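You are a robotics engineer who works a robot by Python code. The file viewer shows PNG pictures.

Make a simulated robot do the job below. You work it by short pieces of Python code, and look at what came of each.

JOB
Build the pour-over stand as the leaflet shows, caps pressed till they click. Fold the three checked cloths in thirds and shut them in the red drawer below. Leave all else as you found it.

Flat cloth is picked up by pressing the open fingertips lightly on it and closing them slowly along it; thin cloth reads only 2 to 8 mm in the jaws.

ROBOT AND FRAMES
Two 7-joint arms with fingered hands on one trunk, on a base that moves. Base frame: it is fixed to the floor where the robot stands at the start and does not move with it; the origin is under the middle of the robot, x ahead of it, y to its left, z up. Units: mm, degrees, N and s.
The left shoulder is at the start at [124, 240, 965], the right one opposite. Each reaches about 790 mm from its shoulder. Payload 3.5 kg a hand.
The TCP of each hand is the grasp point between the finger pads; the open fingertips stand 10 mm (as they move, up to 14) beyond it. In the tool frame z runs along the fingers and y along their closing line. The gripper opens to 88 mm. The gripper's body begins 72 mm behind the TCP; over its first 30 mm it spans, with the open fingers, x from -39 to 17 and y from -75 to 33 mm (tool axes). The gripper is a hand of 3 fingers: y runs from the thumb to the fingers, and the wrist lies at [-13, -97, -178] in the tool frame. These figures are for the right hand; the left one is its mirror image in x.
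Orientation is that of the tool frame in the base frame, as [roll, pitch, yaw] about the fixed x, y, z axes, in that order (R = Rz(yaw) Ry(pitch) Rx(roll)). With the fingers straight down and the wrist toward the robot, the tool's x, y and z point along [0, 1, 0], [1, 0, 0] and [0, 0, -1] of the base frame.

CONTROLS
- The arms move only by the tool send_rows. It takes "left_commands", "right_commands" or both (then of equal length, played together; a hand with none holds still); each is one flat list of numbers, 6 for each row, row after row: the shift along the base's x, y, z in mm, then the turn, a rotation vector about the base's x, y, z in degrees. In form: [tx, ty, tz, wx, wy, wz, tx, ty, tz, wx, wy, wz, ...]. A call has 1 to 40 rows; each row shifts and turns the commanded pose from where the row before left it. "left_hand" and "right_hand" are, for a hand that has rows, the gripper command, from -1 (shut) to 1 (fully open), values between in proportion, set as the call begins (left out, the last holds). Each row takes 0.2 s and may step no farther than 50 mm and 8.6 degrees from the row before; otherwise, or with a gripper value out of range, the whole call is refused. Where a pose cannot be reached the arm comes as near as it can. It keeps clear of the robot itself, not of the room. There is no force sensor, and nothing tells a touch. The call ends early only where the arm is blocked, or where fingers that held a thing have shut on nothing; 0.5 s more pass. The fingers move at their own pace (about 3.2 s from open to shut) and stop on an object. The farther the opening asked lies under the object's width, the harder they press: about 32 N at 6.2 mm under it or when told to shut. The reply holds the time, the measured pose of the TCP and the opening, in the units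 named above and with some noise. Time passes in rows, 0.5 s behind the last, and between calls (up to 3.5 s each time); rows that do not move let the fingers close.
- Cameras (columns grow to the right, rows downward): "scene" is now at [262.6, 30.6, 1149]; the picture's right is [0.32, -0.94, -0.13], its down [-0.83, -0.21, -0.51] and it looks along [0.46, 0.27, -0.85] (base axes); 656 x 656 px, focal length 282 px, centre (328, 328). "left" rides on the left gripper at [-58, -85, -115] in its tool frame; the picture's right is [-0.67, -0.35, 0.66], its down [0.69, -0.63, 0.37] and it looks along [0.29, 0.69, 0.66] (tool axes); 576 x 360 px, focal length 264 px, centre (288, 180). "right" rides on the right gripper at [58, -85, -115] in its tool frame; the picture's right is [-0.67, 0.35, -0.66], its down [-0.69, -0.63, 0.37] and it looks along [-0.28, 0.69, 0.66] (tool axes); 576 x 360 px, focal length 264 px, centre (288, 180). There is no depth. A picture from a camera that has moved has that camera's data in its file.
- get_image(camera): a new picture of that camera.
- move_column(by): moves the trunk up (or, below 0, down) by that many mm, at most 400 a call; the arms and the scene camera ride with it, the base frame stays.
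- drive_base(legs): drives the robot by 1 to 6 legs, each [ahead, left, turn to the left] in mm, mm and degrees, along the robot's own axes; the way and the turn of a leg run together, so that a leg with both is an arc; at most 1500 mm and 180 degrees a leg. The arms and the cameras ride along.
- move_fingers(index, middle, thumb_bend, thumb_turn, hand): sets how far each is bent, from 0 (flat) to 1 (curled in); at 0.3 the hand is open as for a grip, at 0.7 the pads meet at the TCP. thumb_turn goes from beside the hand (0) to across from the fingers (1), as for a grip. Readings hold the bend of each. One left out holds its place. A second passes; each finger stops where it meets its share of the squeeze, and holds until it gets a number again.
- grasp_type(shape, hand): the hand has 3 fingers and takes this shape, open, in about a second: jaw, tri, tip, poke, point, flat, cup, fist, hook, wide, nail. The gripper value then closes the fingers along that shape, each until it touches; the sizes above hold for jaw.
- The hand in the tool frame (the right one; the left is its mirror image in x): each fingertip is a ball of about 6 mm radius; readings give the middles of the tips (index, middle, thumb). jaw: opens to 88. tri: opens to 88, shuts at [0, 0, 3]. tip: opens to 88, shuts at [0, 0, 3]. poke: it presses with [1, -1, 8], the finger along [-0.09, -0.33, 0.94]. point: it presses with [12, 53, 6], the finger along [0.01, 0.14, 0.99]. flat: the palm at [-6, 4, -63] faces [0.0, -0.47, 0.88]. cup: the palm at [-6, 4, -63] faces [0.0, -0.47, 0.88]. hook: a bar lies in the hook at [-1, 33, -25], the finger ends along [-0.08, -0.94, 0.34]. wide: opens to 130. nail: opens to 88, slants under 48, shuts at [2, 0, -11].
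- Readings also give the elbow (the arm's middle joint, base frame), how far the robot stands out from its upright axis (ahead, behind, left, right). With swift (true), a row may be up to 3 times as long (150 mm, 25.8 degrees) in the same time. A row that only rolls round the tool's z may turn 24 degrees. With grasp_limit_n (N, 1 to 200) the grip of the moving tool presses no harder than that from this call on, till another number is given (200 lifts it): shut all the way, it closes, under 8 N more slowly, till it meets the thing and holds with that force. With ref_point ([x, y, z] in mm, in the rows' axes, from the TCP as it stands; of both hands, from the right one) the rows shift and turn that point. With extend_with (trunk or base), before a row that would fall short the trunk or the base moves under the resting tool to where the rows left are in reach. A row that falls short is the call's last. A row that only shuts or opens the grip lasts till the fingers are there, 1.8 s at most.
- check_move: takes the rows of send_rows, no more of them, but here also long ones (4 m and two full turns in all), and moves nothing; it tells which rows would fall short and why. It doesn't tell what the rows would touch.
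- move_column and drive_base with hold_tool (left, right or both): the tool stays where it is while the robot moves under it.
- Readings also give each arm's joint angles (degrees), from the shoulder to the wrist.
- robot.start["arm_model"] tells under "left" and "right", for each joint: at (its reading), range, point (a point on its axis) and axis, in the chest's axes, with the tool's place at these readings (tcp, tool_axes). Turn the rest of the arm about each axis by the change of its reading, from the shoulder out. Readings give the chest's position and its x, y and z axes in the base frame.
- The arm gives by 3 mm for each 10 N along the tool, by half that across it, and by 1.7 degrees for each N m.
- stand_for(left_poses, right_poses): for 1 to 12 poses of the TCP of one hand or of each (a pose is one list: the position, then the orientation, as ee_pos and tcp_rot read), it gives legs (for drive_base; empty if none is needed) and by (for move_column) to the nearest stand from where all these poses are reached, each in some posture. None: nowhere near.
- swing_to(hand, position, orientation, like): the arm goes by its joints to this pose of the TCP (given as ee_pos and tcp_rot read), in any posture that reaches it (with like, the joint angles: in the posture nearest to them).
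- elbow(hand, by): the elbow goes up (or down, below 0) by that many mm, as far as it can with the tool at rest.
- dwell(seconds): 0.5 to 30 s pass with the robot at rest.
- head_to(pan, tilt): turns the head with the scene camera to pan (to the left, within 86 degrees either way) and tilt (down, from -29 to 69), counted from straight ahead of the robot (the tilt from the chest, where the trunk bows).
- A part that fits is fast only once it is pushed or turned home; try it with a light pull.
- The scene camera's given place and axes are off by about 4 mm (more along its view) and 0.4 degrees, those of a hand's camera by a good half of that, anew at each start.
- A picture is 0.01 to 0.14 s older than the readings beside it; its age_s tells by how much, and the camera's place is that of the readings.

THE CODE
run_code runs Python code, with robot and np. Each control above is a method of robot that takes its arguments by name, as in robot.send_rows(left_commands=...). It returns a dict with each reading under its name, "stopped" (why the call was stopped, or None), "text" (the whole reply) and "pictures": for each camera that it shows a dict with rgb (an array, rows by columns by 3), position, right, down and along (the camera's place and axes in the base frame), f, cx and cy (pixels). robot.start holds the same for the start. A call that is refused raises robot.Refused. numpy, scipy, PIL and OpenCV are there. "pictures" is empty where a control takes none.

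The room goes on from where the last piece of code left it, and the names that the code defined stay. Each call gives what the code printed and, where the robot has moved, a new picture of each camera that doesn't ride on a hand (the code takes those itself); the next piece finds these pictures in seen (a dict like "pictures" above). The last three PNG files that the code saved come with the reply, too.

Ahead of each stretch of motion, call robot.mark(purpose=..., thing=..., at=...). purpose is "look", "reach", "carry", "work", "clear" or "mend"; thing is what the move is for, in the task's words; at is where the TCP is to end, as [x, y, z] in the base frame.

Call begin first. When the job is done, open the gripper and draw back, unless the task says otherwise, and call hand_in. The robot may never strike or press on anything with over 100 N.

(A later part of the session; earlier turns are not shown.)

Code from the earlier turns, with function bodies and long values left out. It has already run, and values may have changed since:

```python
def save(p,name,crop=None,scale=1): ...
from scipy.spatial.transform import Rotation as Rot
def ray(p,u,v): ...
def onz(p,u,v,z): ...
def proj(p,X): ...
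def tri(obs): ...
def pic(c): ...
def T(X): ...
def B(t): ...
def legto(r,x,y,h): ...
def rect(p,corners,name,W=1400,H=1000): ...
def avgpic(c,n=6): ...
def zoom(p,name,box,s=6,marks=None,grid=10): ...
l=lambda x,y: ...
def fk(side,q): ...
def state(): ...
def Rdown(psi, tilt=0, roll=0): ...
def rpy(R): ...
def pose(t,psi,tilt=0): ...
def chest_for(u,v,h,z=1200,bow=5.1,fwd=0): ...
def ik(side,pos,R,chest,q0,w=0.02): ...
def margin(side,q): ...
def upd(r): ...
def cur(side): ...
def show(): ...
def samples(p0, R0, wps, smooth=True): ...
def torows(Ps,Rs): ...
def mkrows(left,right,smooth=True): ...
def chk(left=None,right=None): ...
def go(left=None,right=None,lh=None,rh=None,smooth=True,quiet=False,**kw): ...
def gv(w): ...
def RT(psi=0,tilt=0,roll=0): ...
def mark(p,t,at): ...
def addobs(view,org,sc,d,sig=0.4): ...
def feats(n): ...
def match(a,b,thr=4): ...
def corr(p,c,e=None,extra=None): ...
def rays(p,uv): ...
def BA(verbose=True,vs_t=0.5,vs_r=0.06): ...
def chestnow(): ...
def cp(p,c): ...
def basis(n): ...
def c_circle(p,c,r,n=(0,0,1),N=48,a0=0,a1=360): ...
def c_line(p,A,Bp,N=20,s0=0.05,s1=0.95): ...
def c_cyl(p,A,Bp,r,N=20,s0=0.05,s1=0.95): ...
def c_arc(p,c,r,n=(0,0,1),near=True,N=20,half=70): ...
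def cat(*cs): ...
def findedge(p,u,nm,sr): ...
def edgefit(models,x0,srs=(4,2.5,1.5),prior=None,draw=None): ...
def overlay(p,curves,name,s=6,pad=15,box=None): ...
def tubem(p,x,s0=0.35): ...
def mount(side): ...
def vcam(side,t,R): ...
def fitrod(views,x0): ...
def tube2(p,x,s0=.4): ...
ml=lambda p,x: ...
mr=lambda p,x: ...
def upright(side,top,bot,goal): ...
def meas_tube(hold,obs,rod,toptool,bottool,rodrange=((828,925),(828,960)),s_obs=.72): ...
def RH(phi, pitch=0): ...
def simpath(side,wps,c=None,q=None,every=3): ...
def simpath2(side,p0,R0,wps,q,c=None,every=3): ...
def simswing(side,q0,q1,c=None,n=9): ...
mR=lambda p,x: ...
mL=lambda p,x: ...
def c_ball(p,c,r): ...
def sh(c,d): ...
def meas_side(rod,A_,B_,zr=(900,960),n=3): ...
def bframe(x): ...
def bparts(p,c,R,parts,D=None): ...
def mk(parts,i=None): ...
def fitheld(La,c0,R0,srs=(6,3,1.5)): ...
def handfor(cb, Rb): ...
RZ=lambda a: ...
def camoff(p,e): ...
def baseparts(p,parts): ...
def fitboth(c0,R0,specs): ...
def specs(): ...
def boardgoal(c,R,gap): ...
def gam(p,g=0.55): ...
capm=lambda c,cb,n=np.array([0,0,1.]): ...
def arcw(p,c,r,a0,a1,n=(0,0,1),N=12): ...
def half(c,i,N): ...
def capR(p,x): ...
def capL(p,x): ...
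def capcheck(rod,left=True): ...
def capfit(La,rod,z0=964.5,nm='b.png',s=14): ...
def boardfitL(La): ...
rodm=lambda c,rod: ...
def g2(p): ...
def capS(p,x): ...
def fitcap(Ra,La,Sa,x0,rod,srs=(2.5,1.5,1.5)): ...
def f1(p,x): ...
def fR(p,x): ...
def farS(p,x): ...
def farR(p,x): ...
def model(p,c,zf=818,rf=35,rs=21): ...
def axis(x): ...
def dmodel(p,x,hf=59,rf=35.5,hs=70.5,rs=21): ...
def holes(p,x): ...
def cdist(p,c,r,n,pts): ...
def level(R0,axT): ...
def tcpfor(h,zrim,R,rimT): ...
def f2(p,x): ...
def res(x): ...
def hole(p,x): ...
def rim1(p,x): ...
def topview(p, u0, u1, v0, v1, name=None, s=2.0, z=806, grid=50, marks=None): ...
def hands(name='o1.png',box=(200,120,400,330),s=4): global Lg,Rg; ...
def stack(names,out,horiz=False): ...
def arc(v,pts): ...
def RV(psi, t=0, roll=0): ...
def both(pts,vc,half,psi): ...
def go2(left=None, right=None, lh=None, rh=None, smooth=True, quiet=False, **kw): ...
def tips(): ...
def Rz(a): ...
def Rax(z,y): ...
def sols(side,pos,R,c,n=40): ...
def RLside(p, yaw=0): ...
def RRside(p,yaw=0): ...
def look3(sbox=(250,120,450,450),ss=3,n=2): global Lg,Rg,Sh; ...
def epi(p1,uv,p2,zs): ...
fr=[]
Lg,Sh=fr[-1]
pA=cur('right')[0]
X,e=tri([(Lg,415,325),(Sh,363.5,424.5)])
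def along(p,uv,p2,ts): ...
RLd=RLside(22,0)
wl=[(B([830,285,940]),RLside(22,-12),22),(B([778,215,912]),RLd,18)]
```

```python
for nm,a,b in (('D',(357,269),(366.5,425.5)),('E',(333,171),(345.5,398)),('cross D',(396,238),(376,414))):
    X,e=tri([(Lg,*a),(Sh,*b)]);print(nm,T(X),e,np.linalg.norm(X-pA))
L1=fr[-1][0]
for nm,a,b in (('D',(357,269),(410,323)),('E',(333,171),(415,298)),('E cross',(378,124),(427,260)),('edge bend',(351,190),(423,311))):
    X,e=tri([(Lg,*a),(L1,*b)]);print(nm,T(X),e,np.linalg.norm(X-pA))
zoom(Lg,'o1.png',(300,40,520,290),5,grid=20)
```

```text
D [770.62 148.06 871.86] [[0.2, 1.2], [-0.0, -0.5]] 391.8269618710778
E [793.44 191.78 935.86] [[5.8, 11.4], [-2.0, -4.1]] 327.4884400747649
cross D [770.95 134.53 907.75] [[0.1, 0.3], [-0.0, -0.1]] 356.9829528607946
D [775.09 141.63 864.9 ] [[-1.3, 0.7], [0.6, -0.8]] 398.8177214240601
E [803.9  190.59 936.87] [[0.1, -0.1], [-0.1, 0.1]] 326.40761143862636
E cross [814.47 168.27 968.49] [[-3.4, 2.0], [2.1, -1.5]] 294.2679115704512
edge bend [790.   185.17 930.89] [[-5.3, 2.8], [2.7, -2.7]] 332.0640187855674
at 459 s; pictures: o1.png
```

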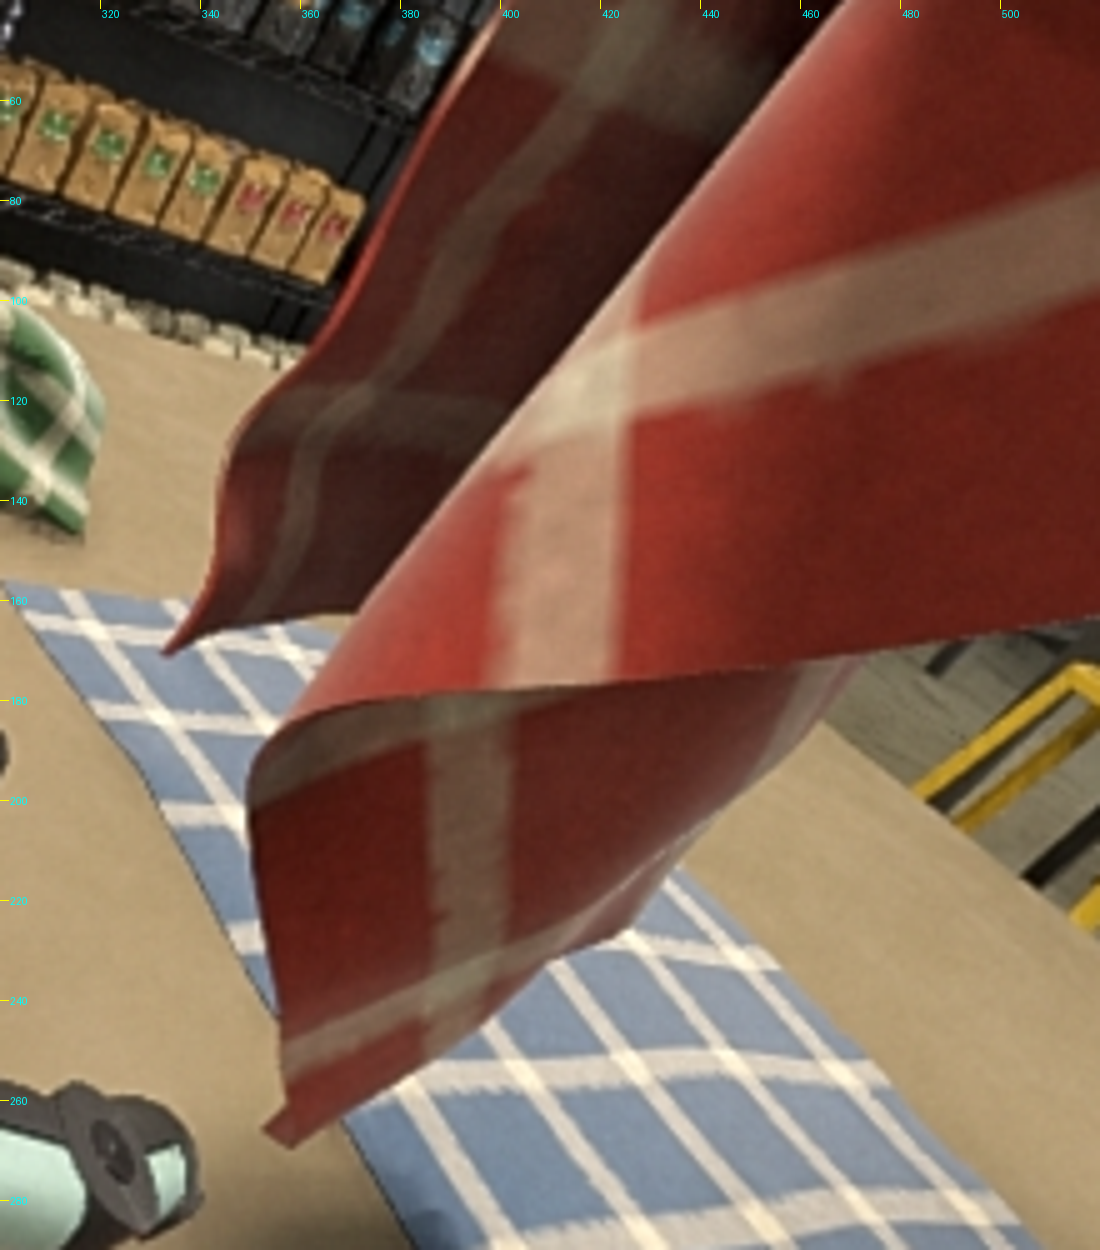

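```python
go2(left=[(B([774,185,897]),RLd,14),(B([772.5,143,890]),RLd,12)],quiet=True)
a=cp(pic('left'),'left');zoom(a,'a.png',(200,100,480,330),3,grid=0)
go2(left=[('wait',9)],lh=-1,grasp_limit_n=10,smooth=False)
tips();a=cp(pic('left'),'left');zoom(a,'b.png',(200,100,480,330),3,grid=0);stack(['a.png','b.png'],'o1.png',True)
```

```text
left T [773.06 142.7  890.3 ] rpy [-179.2   67.8  103.9] grip 0.0 q [ 30.  22. -42. 113.  30. -45. 102.] elbow [522. 545. 874.]
right T [ 798.14  165.3  1262.3 ] rpy [ 155.3   25.8 -157.1] grip 0.0 q [  84.   37.   -7.   92.  138. -109.   -7.] elbow [ 681. -107. 1131.]
t 465.6 base [318.35 225.31] 12.4 chest [281.2, 297.2, 1138.1]
left gap 6.4 [[-6.3, 0.6, 2.8], [9.4, -0.7, 3.7], [0.3, -6.4, 4.4]]
right gap 7.5 [[8.7, 0.5, 2.8], [-8.5, 1.7, 3.4], [0.2, -6.4, 2.5]]
at 466 s; pictures: scene, o1.png
```

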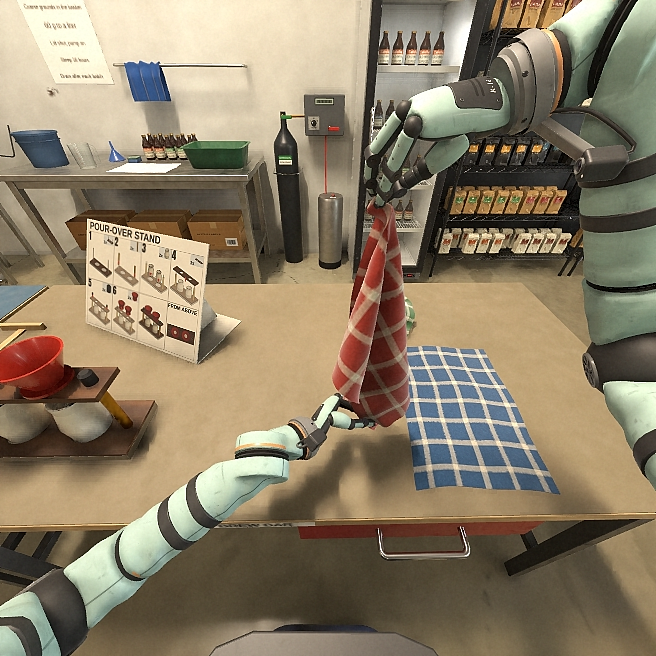

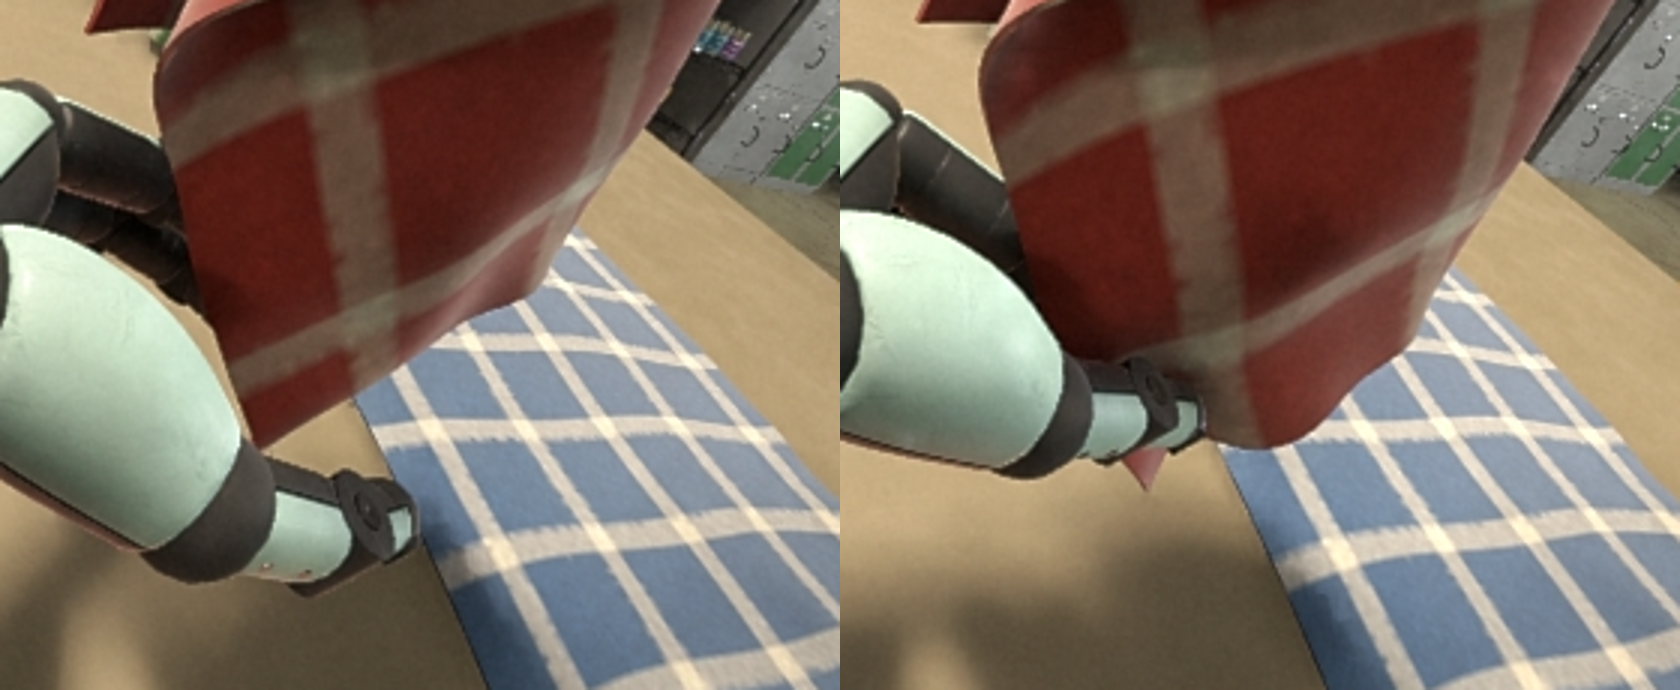

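```python
from scipy.spatial.transform import Slerp
def slerp(Ra_,Rb_,t): return Rot.from_rotvec(Rot.from_matrix(Rb_@Ra_.T).as_rotvec()*t).as_matrix()@Ra_
pD,RD0=cur('left');pA,RA0=cur('right')
m0=(T(pD)+T(pA))/2;m1=np.array([940,278,1075.]);d0=T(pD)-T(pA);L0=np.linalg.norm(d0);d0/=L0;d1=np.array([-.17,.985,0])
RD1=RLside(45,-5);RA1=RV(20,20)
wl=[];wr=[];N=22
for i in range(1,N+1):
    t=i/N;a=t*np.pi/2;d=d0*np.cos(a)+d1*np.sin(a);d/=np.linalg.norm(d);m=m0+(m1-m0)*t;L=L0-8*min(1,3*t)
    wl.append((B(m+d*L/2),slerp(RD0,RD1,t),50));wr.append((B(m-d*L/2),slerp(RA0,RA1,min(1,1.3*t)),50))
chk(left=wl,right=wr);simpath('left',wl,every=5);simpath('right',wr,every=5)
```

```text
22 every row is in reach
left fingertips at the last pose, as now bent (base frame): [[783.0, 646.0, 1077.0], [780.0, 656.0, 1065.0], [775.0, 649.0, 1072.0]]
right fingertips at the last pose, as now bent (base frame): [[921.0, 323.0, 1071.0], [931.0, 310.0, 1074.0], [920.0, 313.0, 1070.0]]
0 [773. 143. 890.] [ 30.  23. -42. 112.  30. -44. 102.] 0.0 elb [524. 545. 875.] wr [676. 312. 946.]
5 [798. 236. 901.] [ 34.  43. -40. 117.  46. -40.  98.] 0.0 elb [540. 634. 934.] wr [704. 401. 972.]
10 [825. 323. 935.] [ 42.  63. -43. 116.  67. -31.  86.] 0.0 elb [ 546.  700. 1026.] wr [ 735.  483. 1020.]
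15 [857. 394. 986.] [ 48.  75. -41. 109. 101. -35.  61.] 0.0 elb [ 541.  723. 1090.] wr [ 769.  548. 1085.]
20 [ 893.  445. 1049.] [ 57.  76. -37.  98. 119. -52.  52.] 0.0 elb [ 554.  720. 1119.] wr [ 808.  591. 1161.]
22 [ 909.  458. 1075.] [ 62.  75. -37.  92. 123. -59.  51.] 0.0 elb [ 567.  713. 1130.] wr [ 824.  601. 1192.]
0 [ 798.  165. 1262.] [  84.   36.   -7.   91.  137. -109.   -8.] 0.0 elb [ 682. -106. 1130.] wr [ 785.   -2. 1377.]
5 [ 844.  128. 1251.] [  80.   41.   -7.   95.  120. -103.    6.] 0.0 elb [ 670. -135. 1121.] wr [ 775.  -24. 1365.]
10 [ 886.   98. 1217.] [ 77.  44. -11.  99. 101. -99.  24.] 0.0 elb [ 660. -151. 1109.] wr [ 773.  -19. 1337.]
15 [ 925.   83. 1165.] [  75.   43.  -19.  100.   82. -102.   47.] 0.0 elb [ 661. -147. 1096.] wr [ 786.   16. 1297.]
20 [ 959.   89. 1101.] [ 72.  39. -25.  96.  68. -98.  53.] 0.0 elb [ 663. -129. 1068.] wr [ 816.   44. 1239.]
22 [ 971.   98. 1075.] [ 70.  36. -26.  93.  64. -93.  51.] 0.0 elb [ 662. -121. 1056.] wr [ 829.   53. 1212.]
at 466 s; pictures: scene
```

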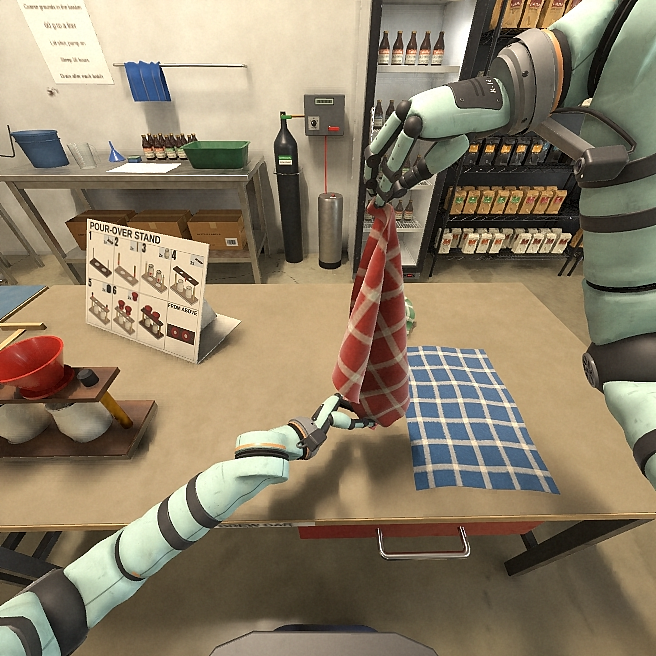

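```python
go2(left=wl,right=wr);tips()
look3((180,200,460,420),4,n=1)
```

```text
left T [ 909.49  458.5  1074.9 ] rpy [-179.9   45.3   98.4] grip 0.0 q [ 64.  78. -41.  93. 124. -56.  50.] elbow [ 563.  717. 1141.]
right T [ 969.51   98.32 1075.4 ] rpy [161.1   6.7 122.3] grip 0.0 q [ 70.  37. -26.  95.  65. -94.  52.] elbow [ 661. -125. 1056.]
t 471.4 base [318.35 225.31] 12.4 chest [281.7, 298.6, 1137.4]
left gap 6.4 [[-6.3, 0.6, 2.8], [9.4, -0.7, 3.7], [0.3, -6.4, 4.4]]
right gap 8.1 [[7.6, 1.4, 3.6], [-8.7, 2.0, 3.9], [0.2, -6.4, 2.5]]
at 472 s; pictures: scene, o1.png, o2.png
```

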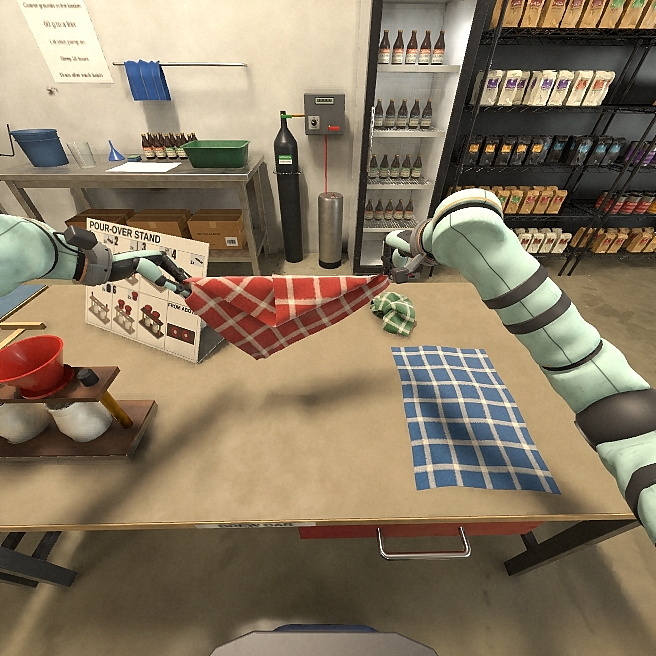

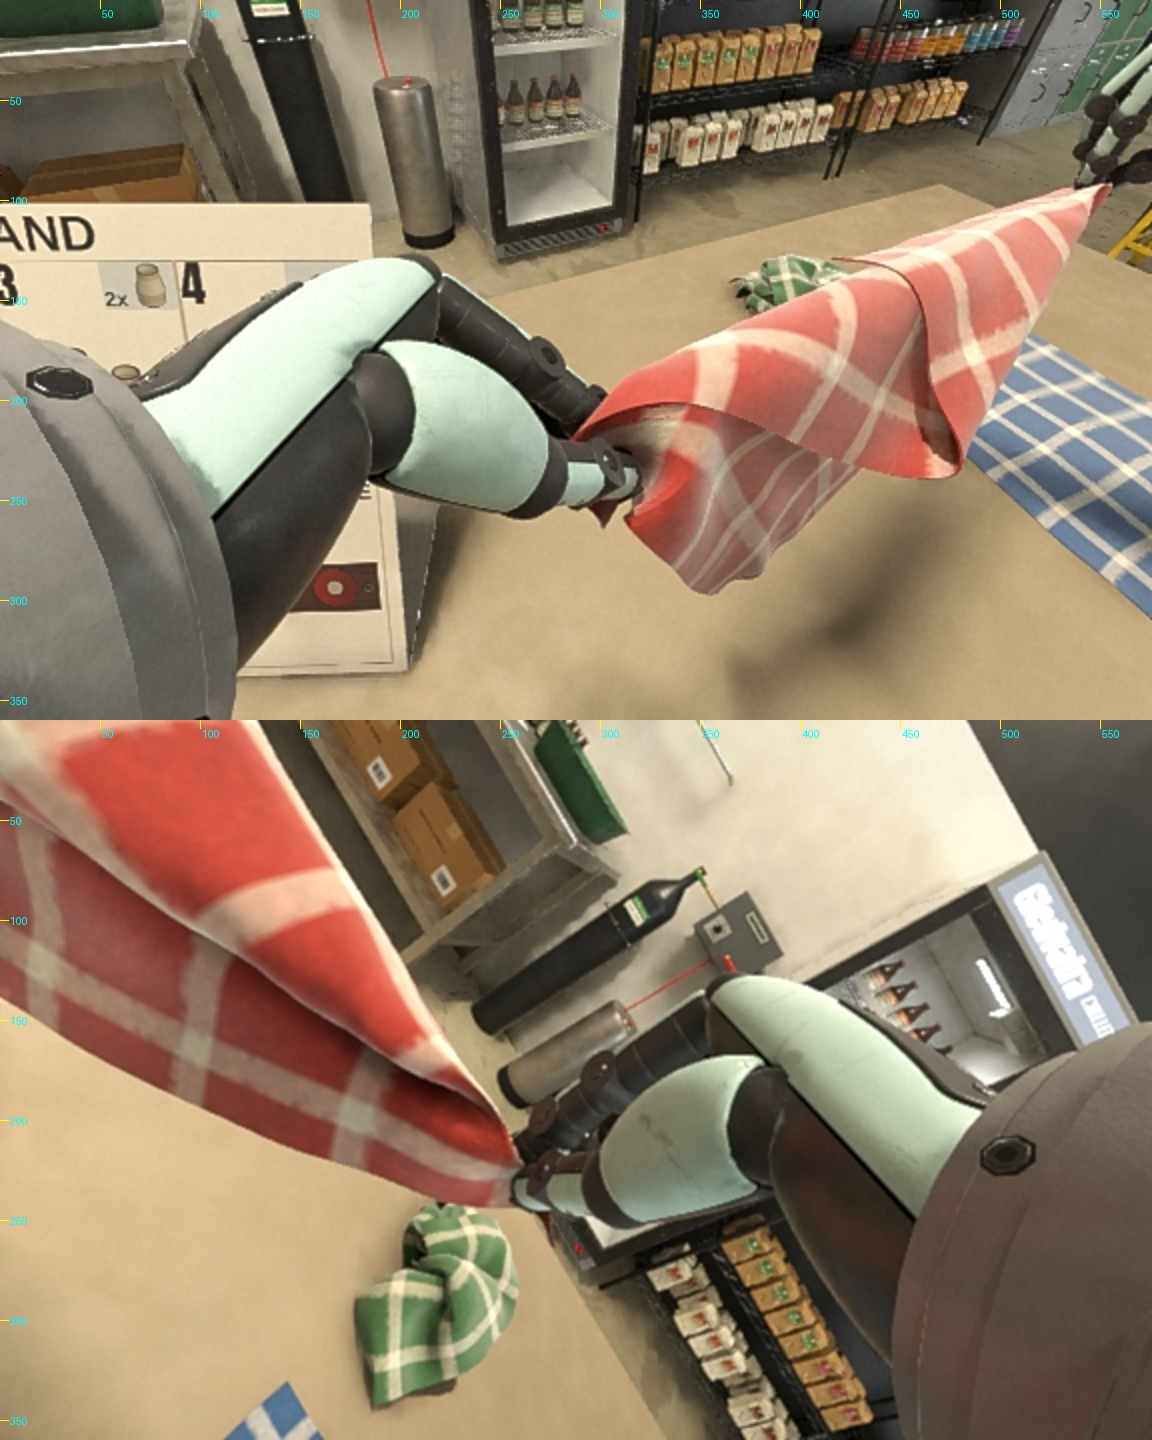

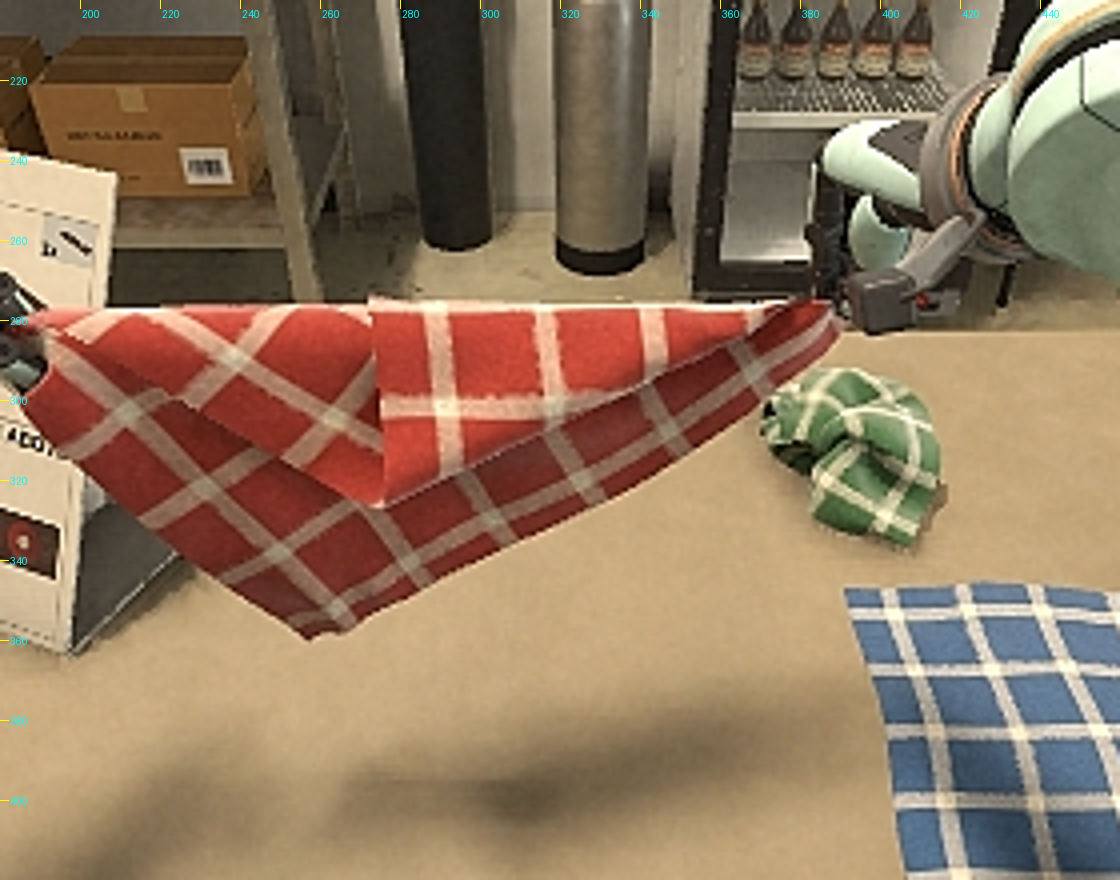

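```python
wl=[(B([880,400,1010]),RLside(50,-5),18),(B([755,388,885]),RLside(55,-8),18)]
wr=[(B([940,40,1010]),RV(20,15),18),(B([815,30,875]),RV(25,5),18)]
chk(left=wl,right=wr)
go2(left=wl,right=wr);tips()
Sh=cp(pic('scene'),'scene');topview(Sh,620,1100,-100,560,'o1.png',1.8,z=805)
Lg=cp(pic('left'),'left');topview(Lg,620,1100,-100,560,'o2.png',1.8,z=805)
```

```text
17 every row is in reach
left fingertips at the last pose, as now bent (base frame): [[649.0, 542.0, 886.0], [646.0, 554.0, 877.0], [640.0, 546.0, 882.0]]
right fingertips at the last pose, as now bent (base frame): [[783.0, 221.0, 871.0], [794.0, 208.0, 871.0], [782.0, 210.0, 871.0]]
left T [755.42 388.08 885.6 ] rpy [-179.8   34.9   95.6] grip 0.0 q [ 38.  79. -48. 130.  61. -40.  86.] elbow [ 507.  740. 1084.]
right T [812.68  29.68 875.  ] rpy [175.2   2.1 128. ] grip 0.0 q [ 33.  49. -24. 121.  66. -87.  50.] elbow [ 521. -220.  959.]
t 476.2 base [318.35 225.31] 12.4 chest [280.3, 297.6, 1138.2]
left gap 6.4 [[-6.3, 0.6, 2.8], [9.4, -0.7, 3.7], [0.3, -6.4, 4.4]]
right gap 8.1 [[7.6, 1.4, 3.6], [-8.7, 2.0, 3.9], [0.2, -6.4, 2.5]]
at 476 s; pictures: scene, o1.png, o2.png
```

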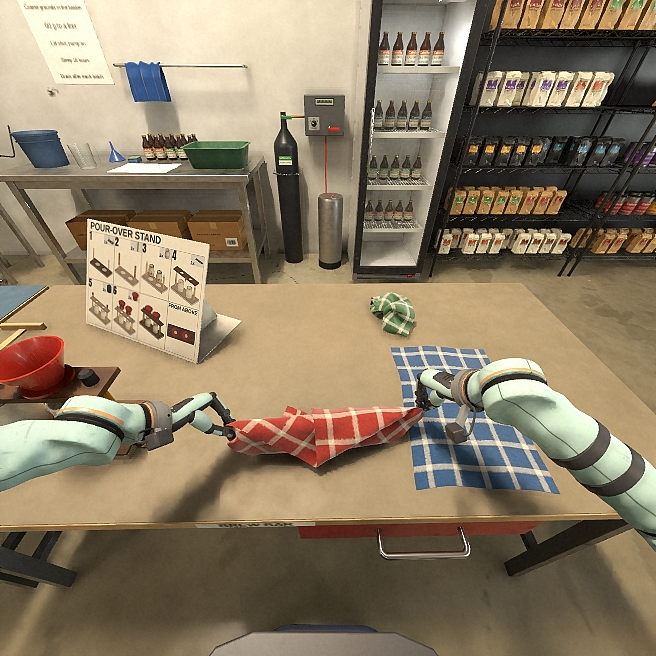

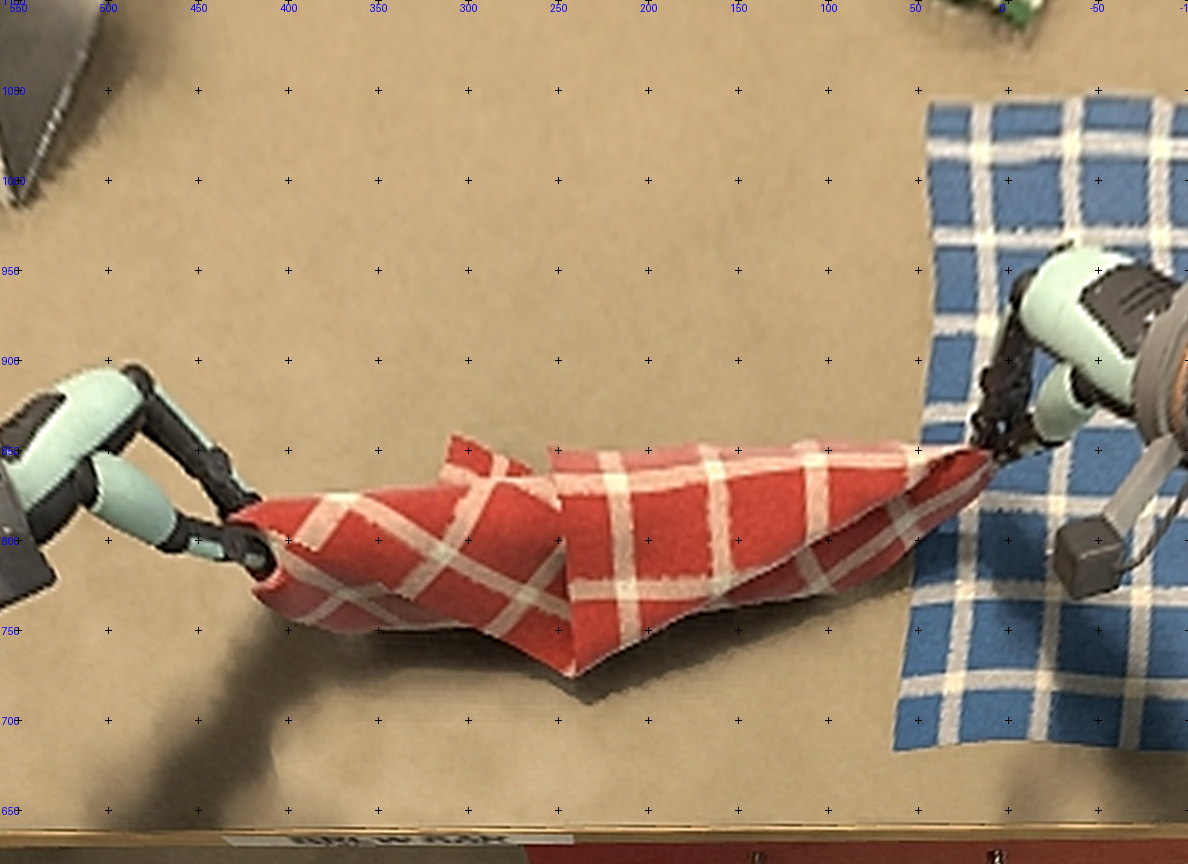

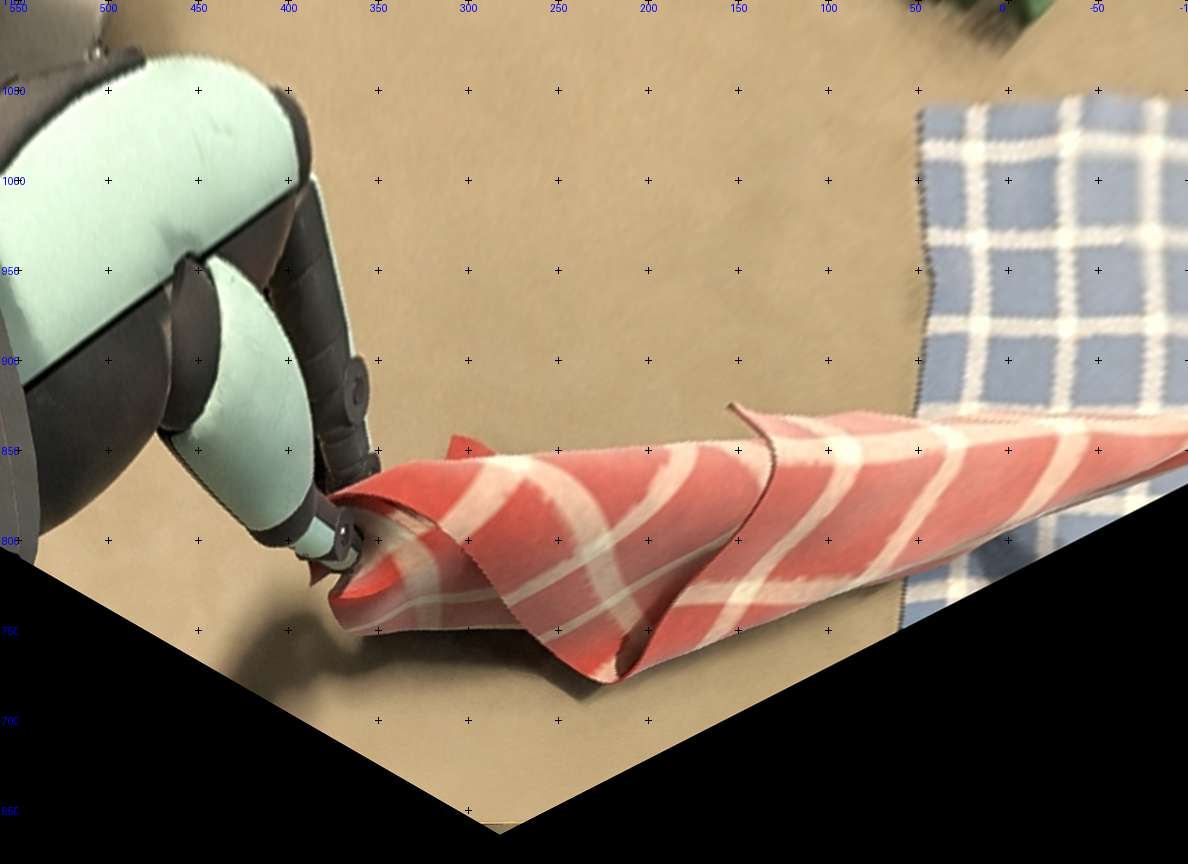

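```python
go2(left=[(B([715,385,855]),RLside(60,-10),14)],right=[(B([770,45,828]),RV(28,0),14)],quiet=True)
RE=RV(105)
wr=[('wait',2),(B([775,45,880]),RV(35,0),18),(B([835,270,880]),RV(100),30),(B([835,292,850]),RE,15)]
chk(right=wr)
go2(right=wr,rh=gv(38));tips()
Sh=cp(pic('scene'),'scene');topview(Sh,700,950,170,420,'a.png',3,z=805)
Rg=cp(pic('right'),'right');topview(Rg,700,950,170,420,'b.png',3,z=805);stack(['a.png','b.png'],'o1.png',True)
```

```text
17 every row is in reach
right fingertips at the last pose, as now bent (base frame): [[739.0, 471.0, 846.0], [753.0, 480.0, 845.0], [749.0, 468.0, 846.0]]
left T [715.07 385.87 855.3 ] rpy [179.9  29.9  93.4] grip 0.0 q [ 33.  78. -49. 136.  49. -45.  92.] elbow [ 493.  742. 1069.]
right T [833.37 293.76 849.9 ] rpy [ 179.7   -0.3 -151.8] grip 36.3 q [ 68.  11. -41.  62. 107. -95. -29.] elbow [ 661.    6. 1001.]
t 483.4 base [318.35 225.31] 12.4 chest [280.6, 298.7, 1138.3]
left gap 6.4 [[-6.3, 0.6, 2.8], [9.4, -0.7, 3.7], [0.3, -6.4, 4.4]]
right gap 51.7 [[4.8, 25.0, 3.9], [-9.3, 25.6, 2.9], [0.3, -26.4, 2.9]]
at 483 s; pictures: scene, o1.png
```

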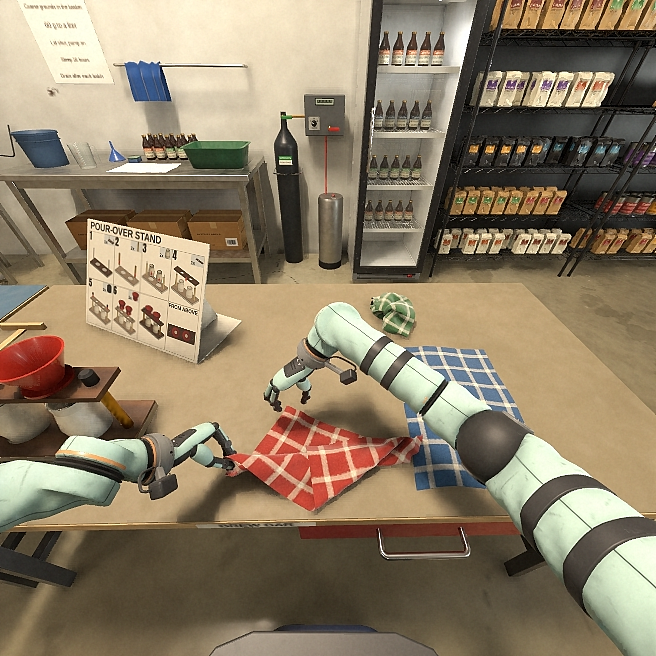

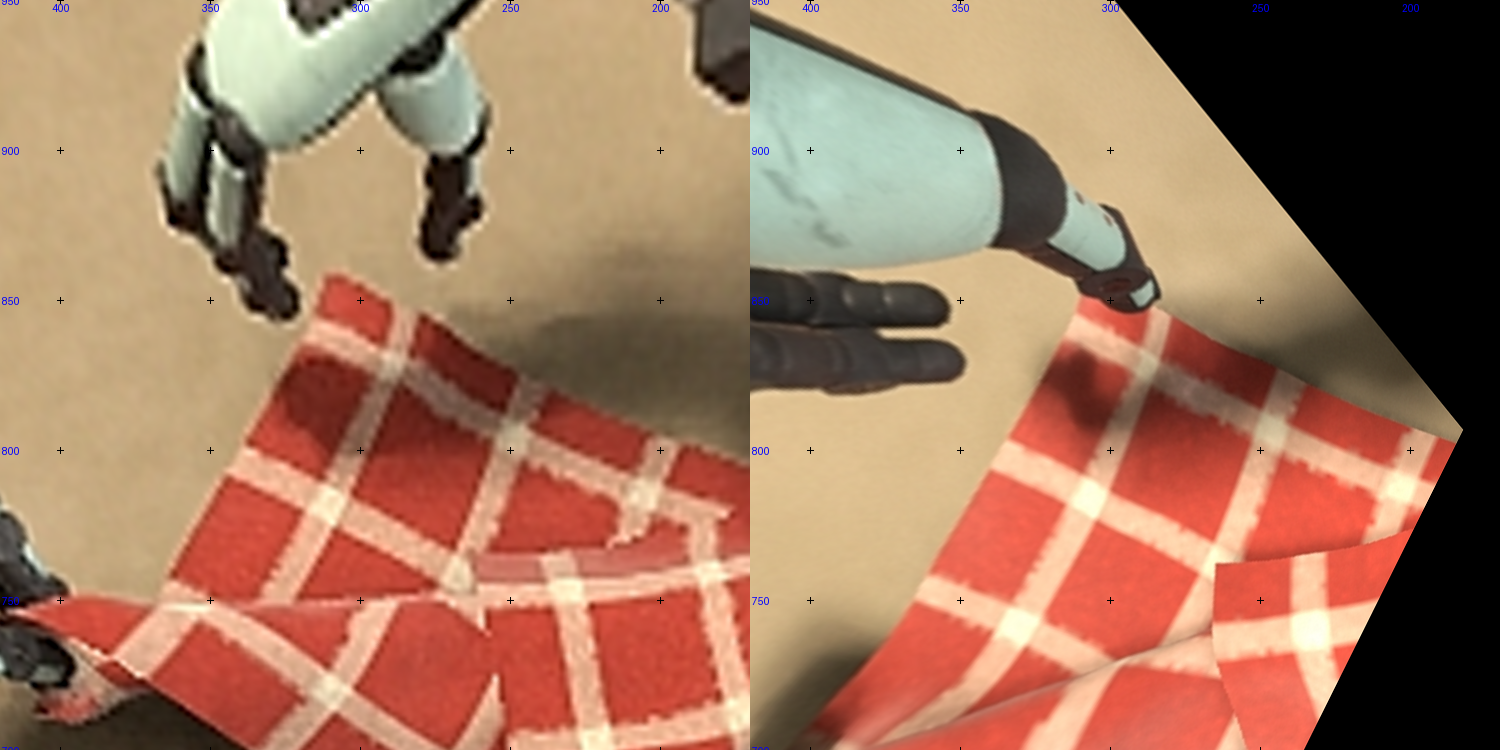

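```python
RE=RV(107);aR=np.array([860,309])+35*np.array([-.954,-.30])
go2(right=[(B([*aR,822]),RE,14),(B([*aR,809.5]),RE,6)],quiet=True);tips()
go2(right=[('wait',10)],rh=-1,grasp_limit_n=7,smooth=False)
tips();hands(box=(120,120,350,330),s=3)
```

```text
left gap 6.4 [[-6.3, 0.6, 2.8], [9.4, -0.7, 3.7], [0.3, -6.4, 4.4]]
right gap 52.0 [[4.8, 25.5, 3.0], [-9.3, 25.6, 2.9], [0.3, -26.4, 2.9]]
left T [714.87 385.92 855.4 ] rpy [179.9  29.9  93.4] grip 0.0 q [ 33.  78. -49. 135.  49. -45.  92.] elbow [ 493.  742. 1069.]
right T [824.36 300.07 810.9 ] rpy [-180.    -0.1 -150. ] grip 0.0 q [ 66.   9. -42.  58. 104. -92. -35.] elbow [651.  16. 985.]
t 489.3 base [318.35 225.31] 12.4 chest [279.9, 298.6, 1138.4]
left gap 6.4 [[-6.3, 0.6, 2.8], [9.4, -0.7, 3.7], [0.3, -6.4, 4.4]]
right gap 2.2 [[6.5, -0.2, 3.6], [-9.8, -1.0, 2.6], [-1.2, -2.8, 2.6]]
at 489 s; pictures: scene, o1.png
```

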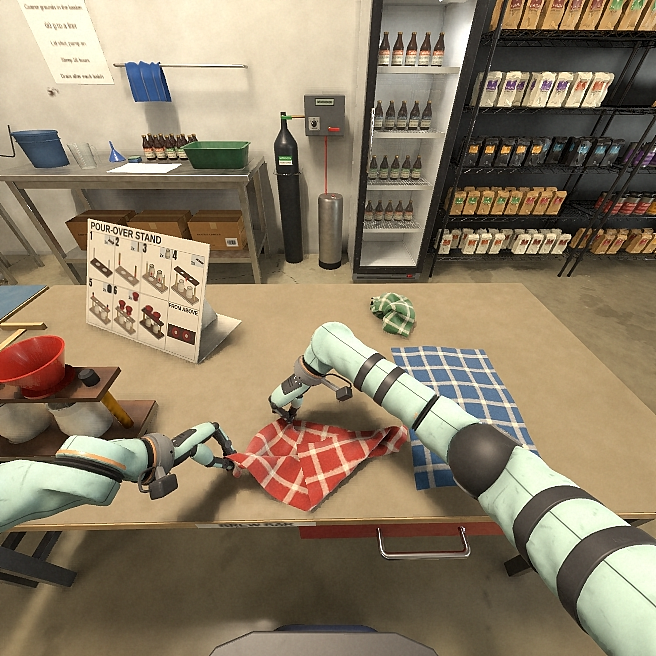

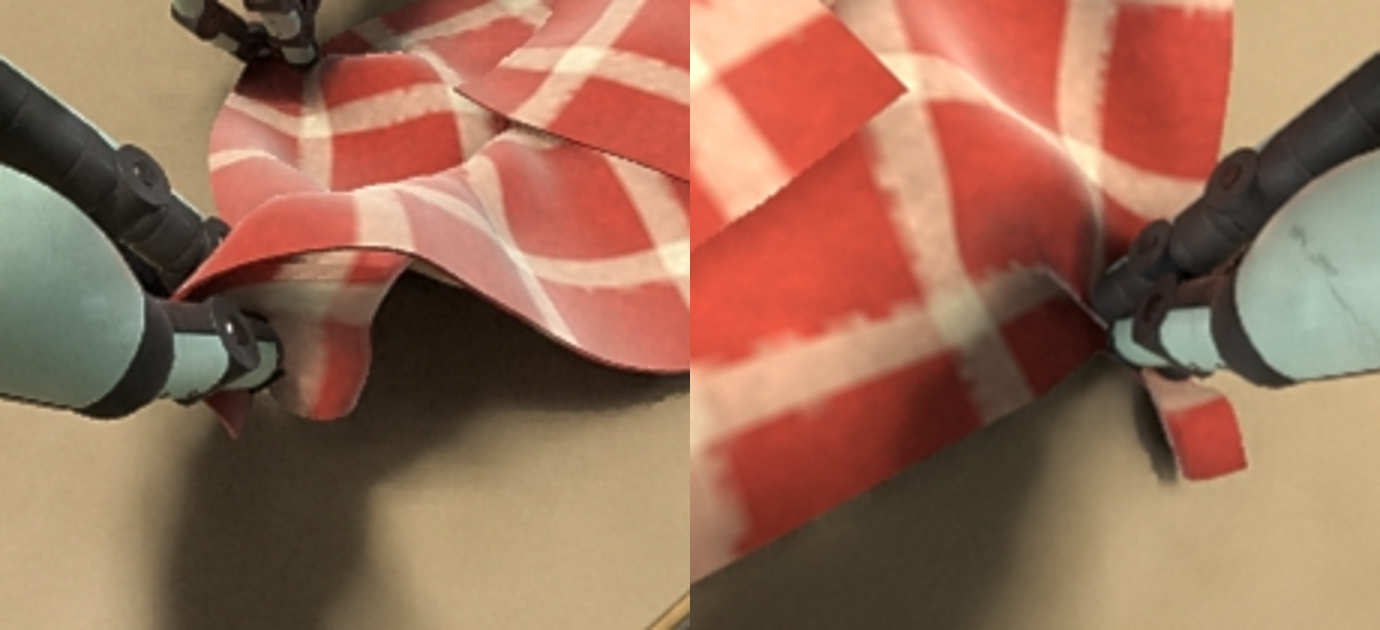

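```python
go2(right=[(B([aR[0]-3,aR[1]-8,850]),RV(100),8)],rh=-1,grasp_limit_n=10)
tips();hands(box=(60,60,360,360),s=2)
```

```text
left T [715.09 385.97 855.3 ] rpy [179.9  29.9  93.4] grip 0.0 q [ 33.  78. -49. 136.  49. -45.  92.] elbow [ 493.  742. 1069.]
right T [822.13 291.35 850.  ] rpy [-180.    -0.2 -156.7] grip 0.0 q [ 66.  14. -42.  70. 103. -92. -22.] elbow [655. -11. 990.]
t 491.4 base [318.35 225.31] 12.4 chest [280.5, 298.8, 1138.3]
left gap 6.4 [[-6.3, 0.6, 2.8], [9.4, -0.7, 3.7], [0.3, -6.4, 4.4]]
right gap 4.4 [[5.7, 0.3, 3.0], [-10.0, 3.2, 4.0], [-1.9, -2.6, 1.8]]
at 493 s; pictures: scene, o1.png
```

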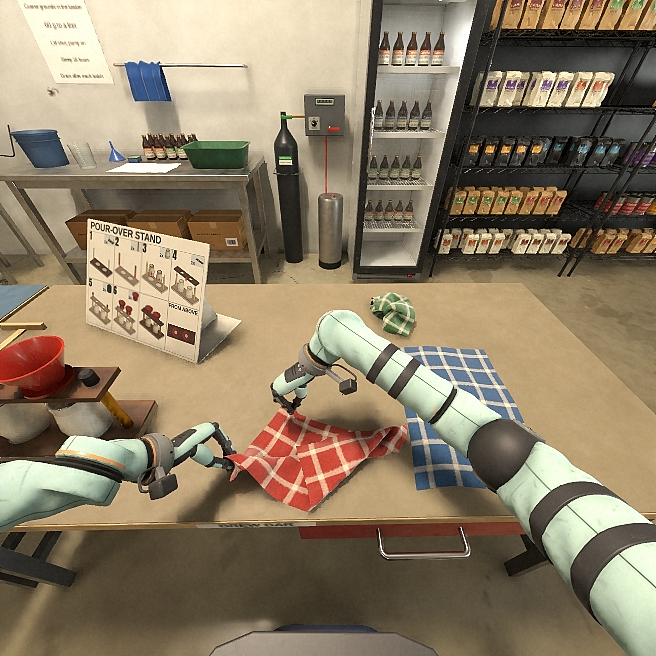

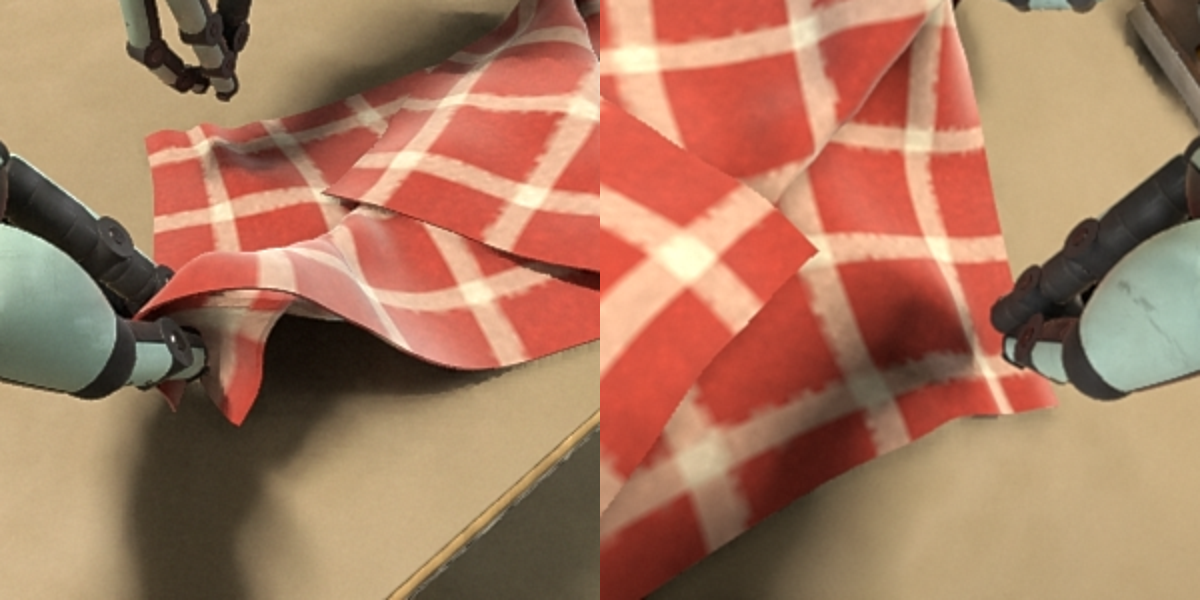

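```python
Sh=cp(pic('scene'),'scene');topview(Sh,740,900,220,380,'a.png',4.5,z=805,grid=20)
Rg=cp(pic('right'),'right');topview(Rg,740,900,220,380,'b.png',4.5,z=805,grid=20)
Lg=cp(pic('left'),'left');topview(Lg,740,900,220,380,'c.png',4.5,z=805,grid=20);stack(['a.png','b.png','c.png'],'o1.png',True)
```

```text
at 498 s; pictures: none, as the robot has not moved
```

View /tmp/o1.png

```text
The path /tmp/o1.png does not exist. Please provide a valid path.
```

```python
topview(Sh,740,900,220,380,'a.png',4,z=805,grid=20);topview(Rg,740,900,220,380,'b.png',4,z=805,grid=20);stack(['a.png','b.png'],'o2.png',True)
topview(Lg,740,900,220,380,'o3.png',4,z=805,grid=20)
```

```text
at 498 s; pictures: o2.png, o3.png
```

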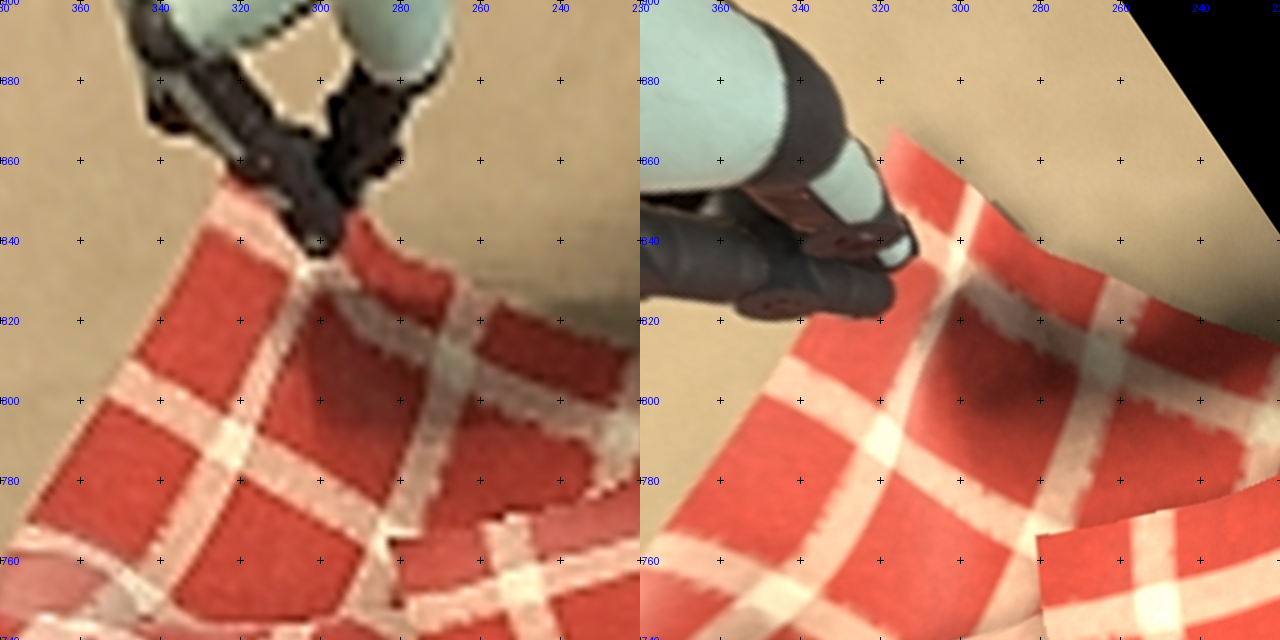

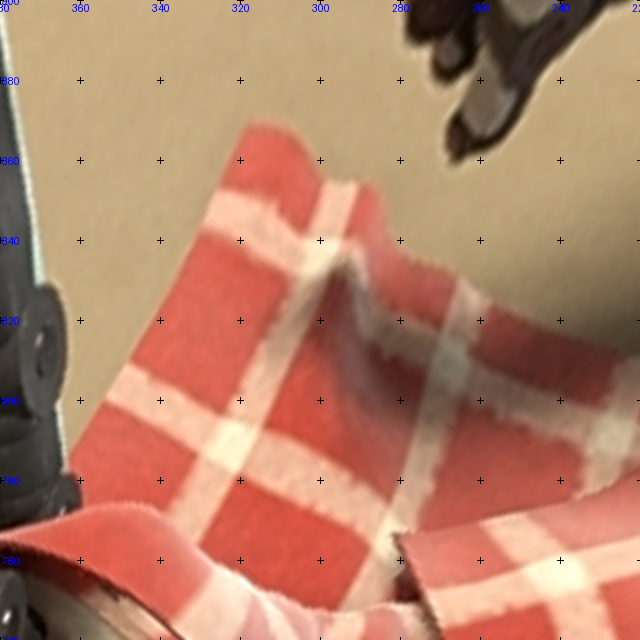

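```python
RE=RV(108);aR=np.array([829,303])
go2(right=[('wait',3),(B([*aR,824]),RE,10),('wait',1),(B([*aR,808]),RE,6)],rh=gv(42),quiet=True);tips();print(T(cur('right')[0]))
def snap(sd,name,box=(170,150,330,310),s=4):
    p=cp(pic(sd),sd);b=box if sd=='right' else (576-box[2],box[1],576-box[0],box[3]);zoom(p,name,b,s,grid=0);return p
snap('right','a.png')
go2(right=[('wait',5)],rh=gv(14),grasp_limit_n=7,smooth=False,quiet=True);tips();print(T(cur('right')[0]))
snap('right','b.png');p=cp(pic('left'),'left');c=proj(p,cur('right')[0]).astype(int);zoom(p,'c.png',(c[0]-40,c[1]-45,c[0]+40,c[1]+35),8,grid=0)
stack(['a.png','b.png'],'o1.png',True)
```

```text
left gap 6.4 [[-6.3, 0.6, 2.8], [9.4, -0.7, 3.7], [0.3, -6.4, 4.4]]
right gap 55.7 [[5.0, 27.3, 3.5], [-9.0, 27.1, 2.7], [0.2, -28.5, 3.6]]
[827.66 304.53 810.8 ]
left gap 6.4 [[-6.3, 0.6, 2.8], [9.4, -0.7, 3.7], [0.3, -6.4, 4.4]]
right gap 16.7 [[5.6, 8.6, 1.4], [-8.3, 10.4, 2.4], [1.3, -7.2, 1.4]]
[827.18 304.65 809.5 ]
at 509 s; pictures: scene, c.png, o1.png
```

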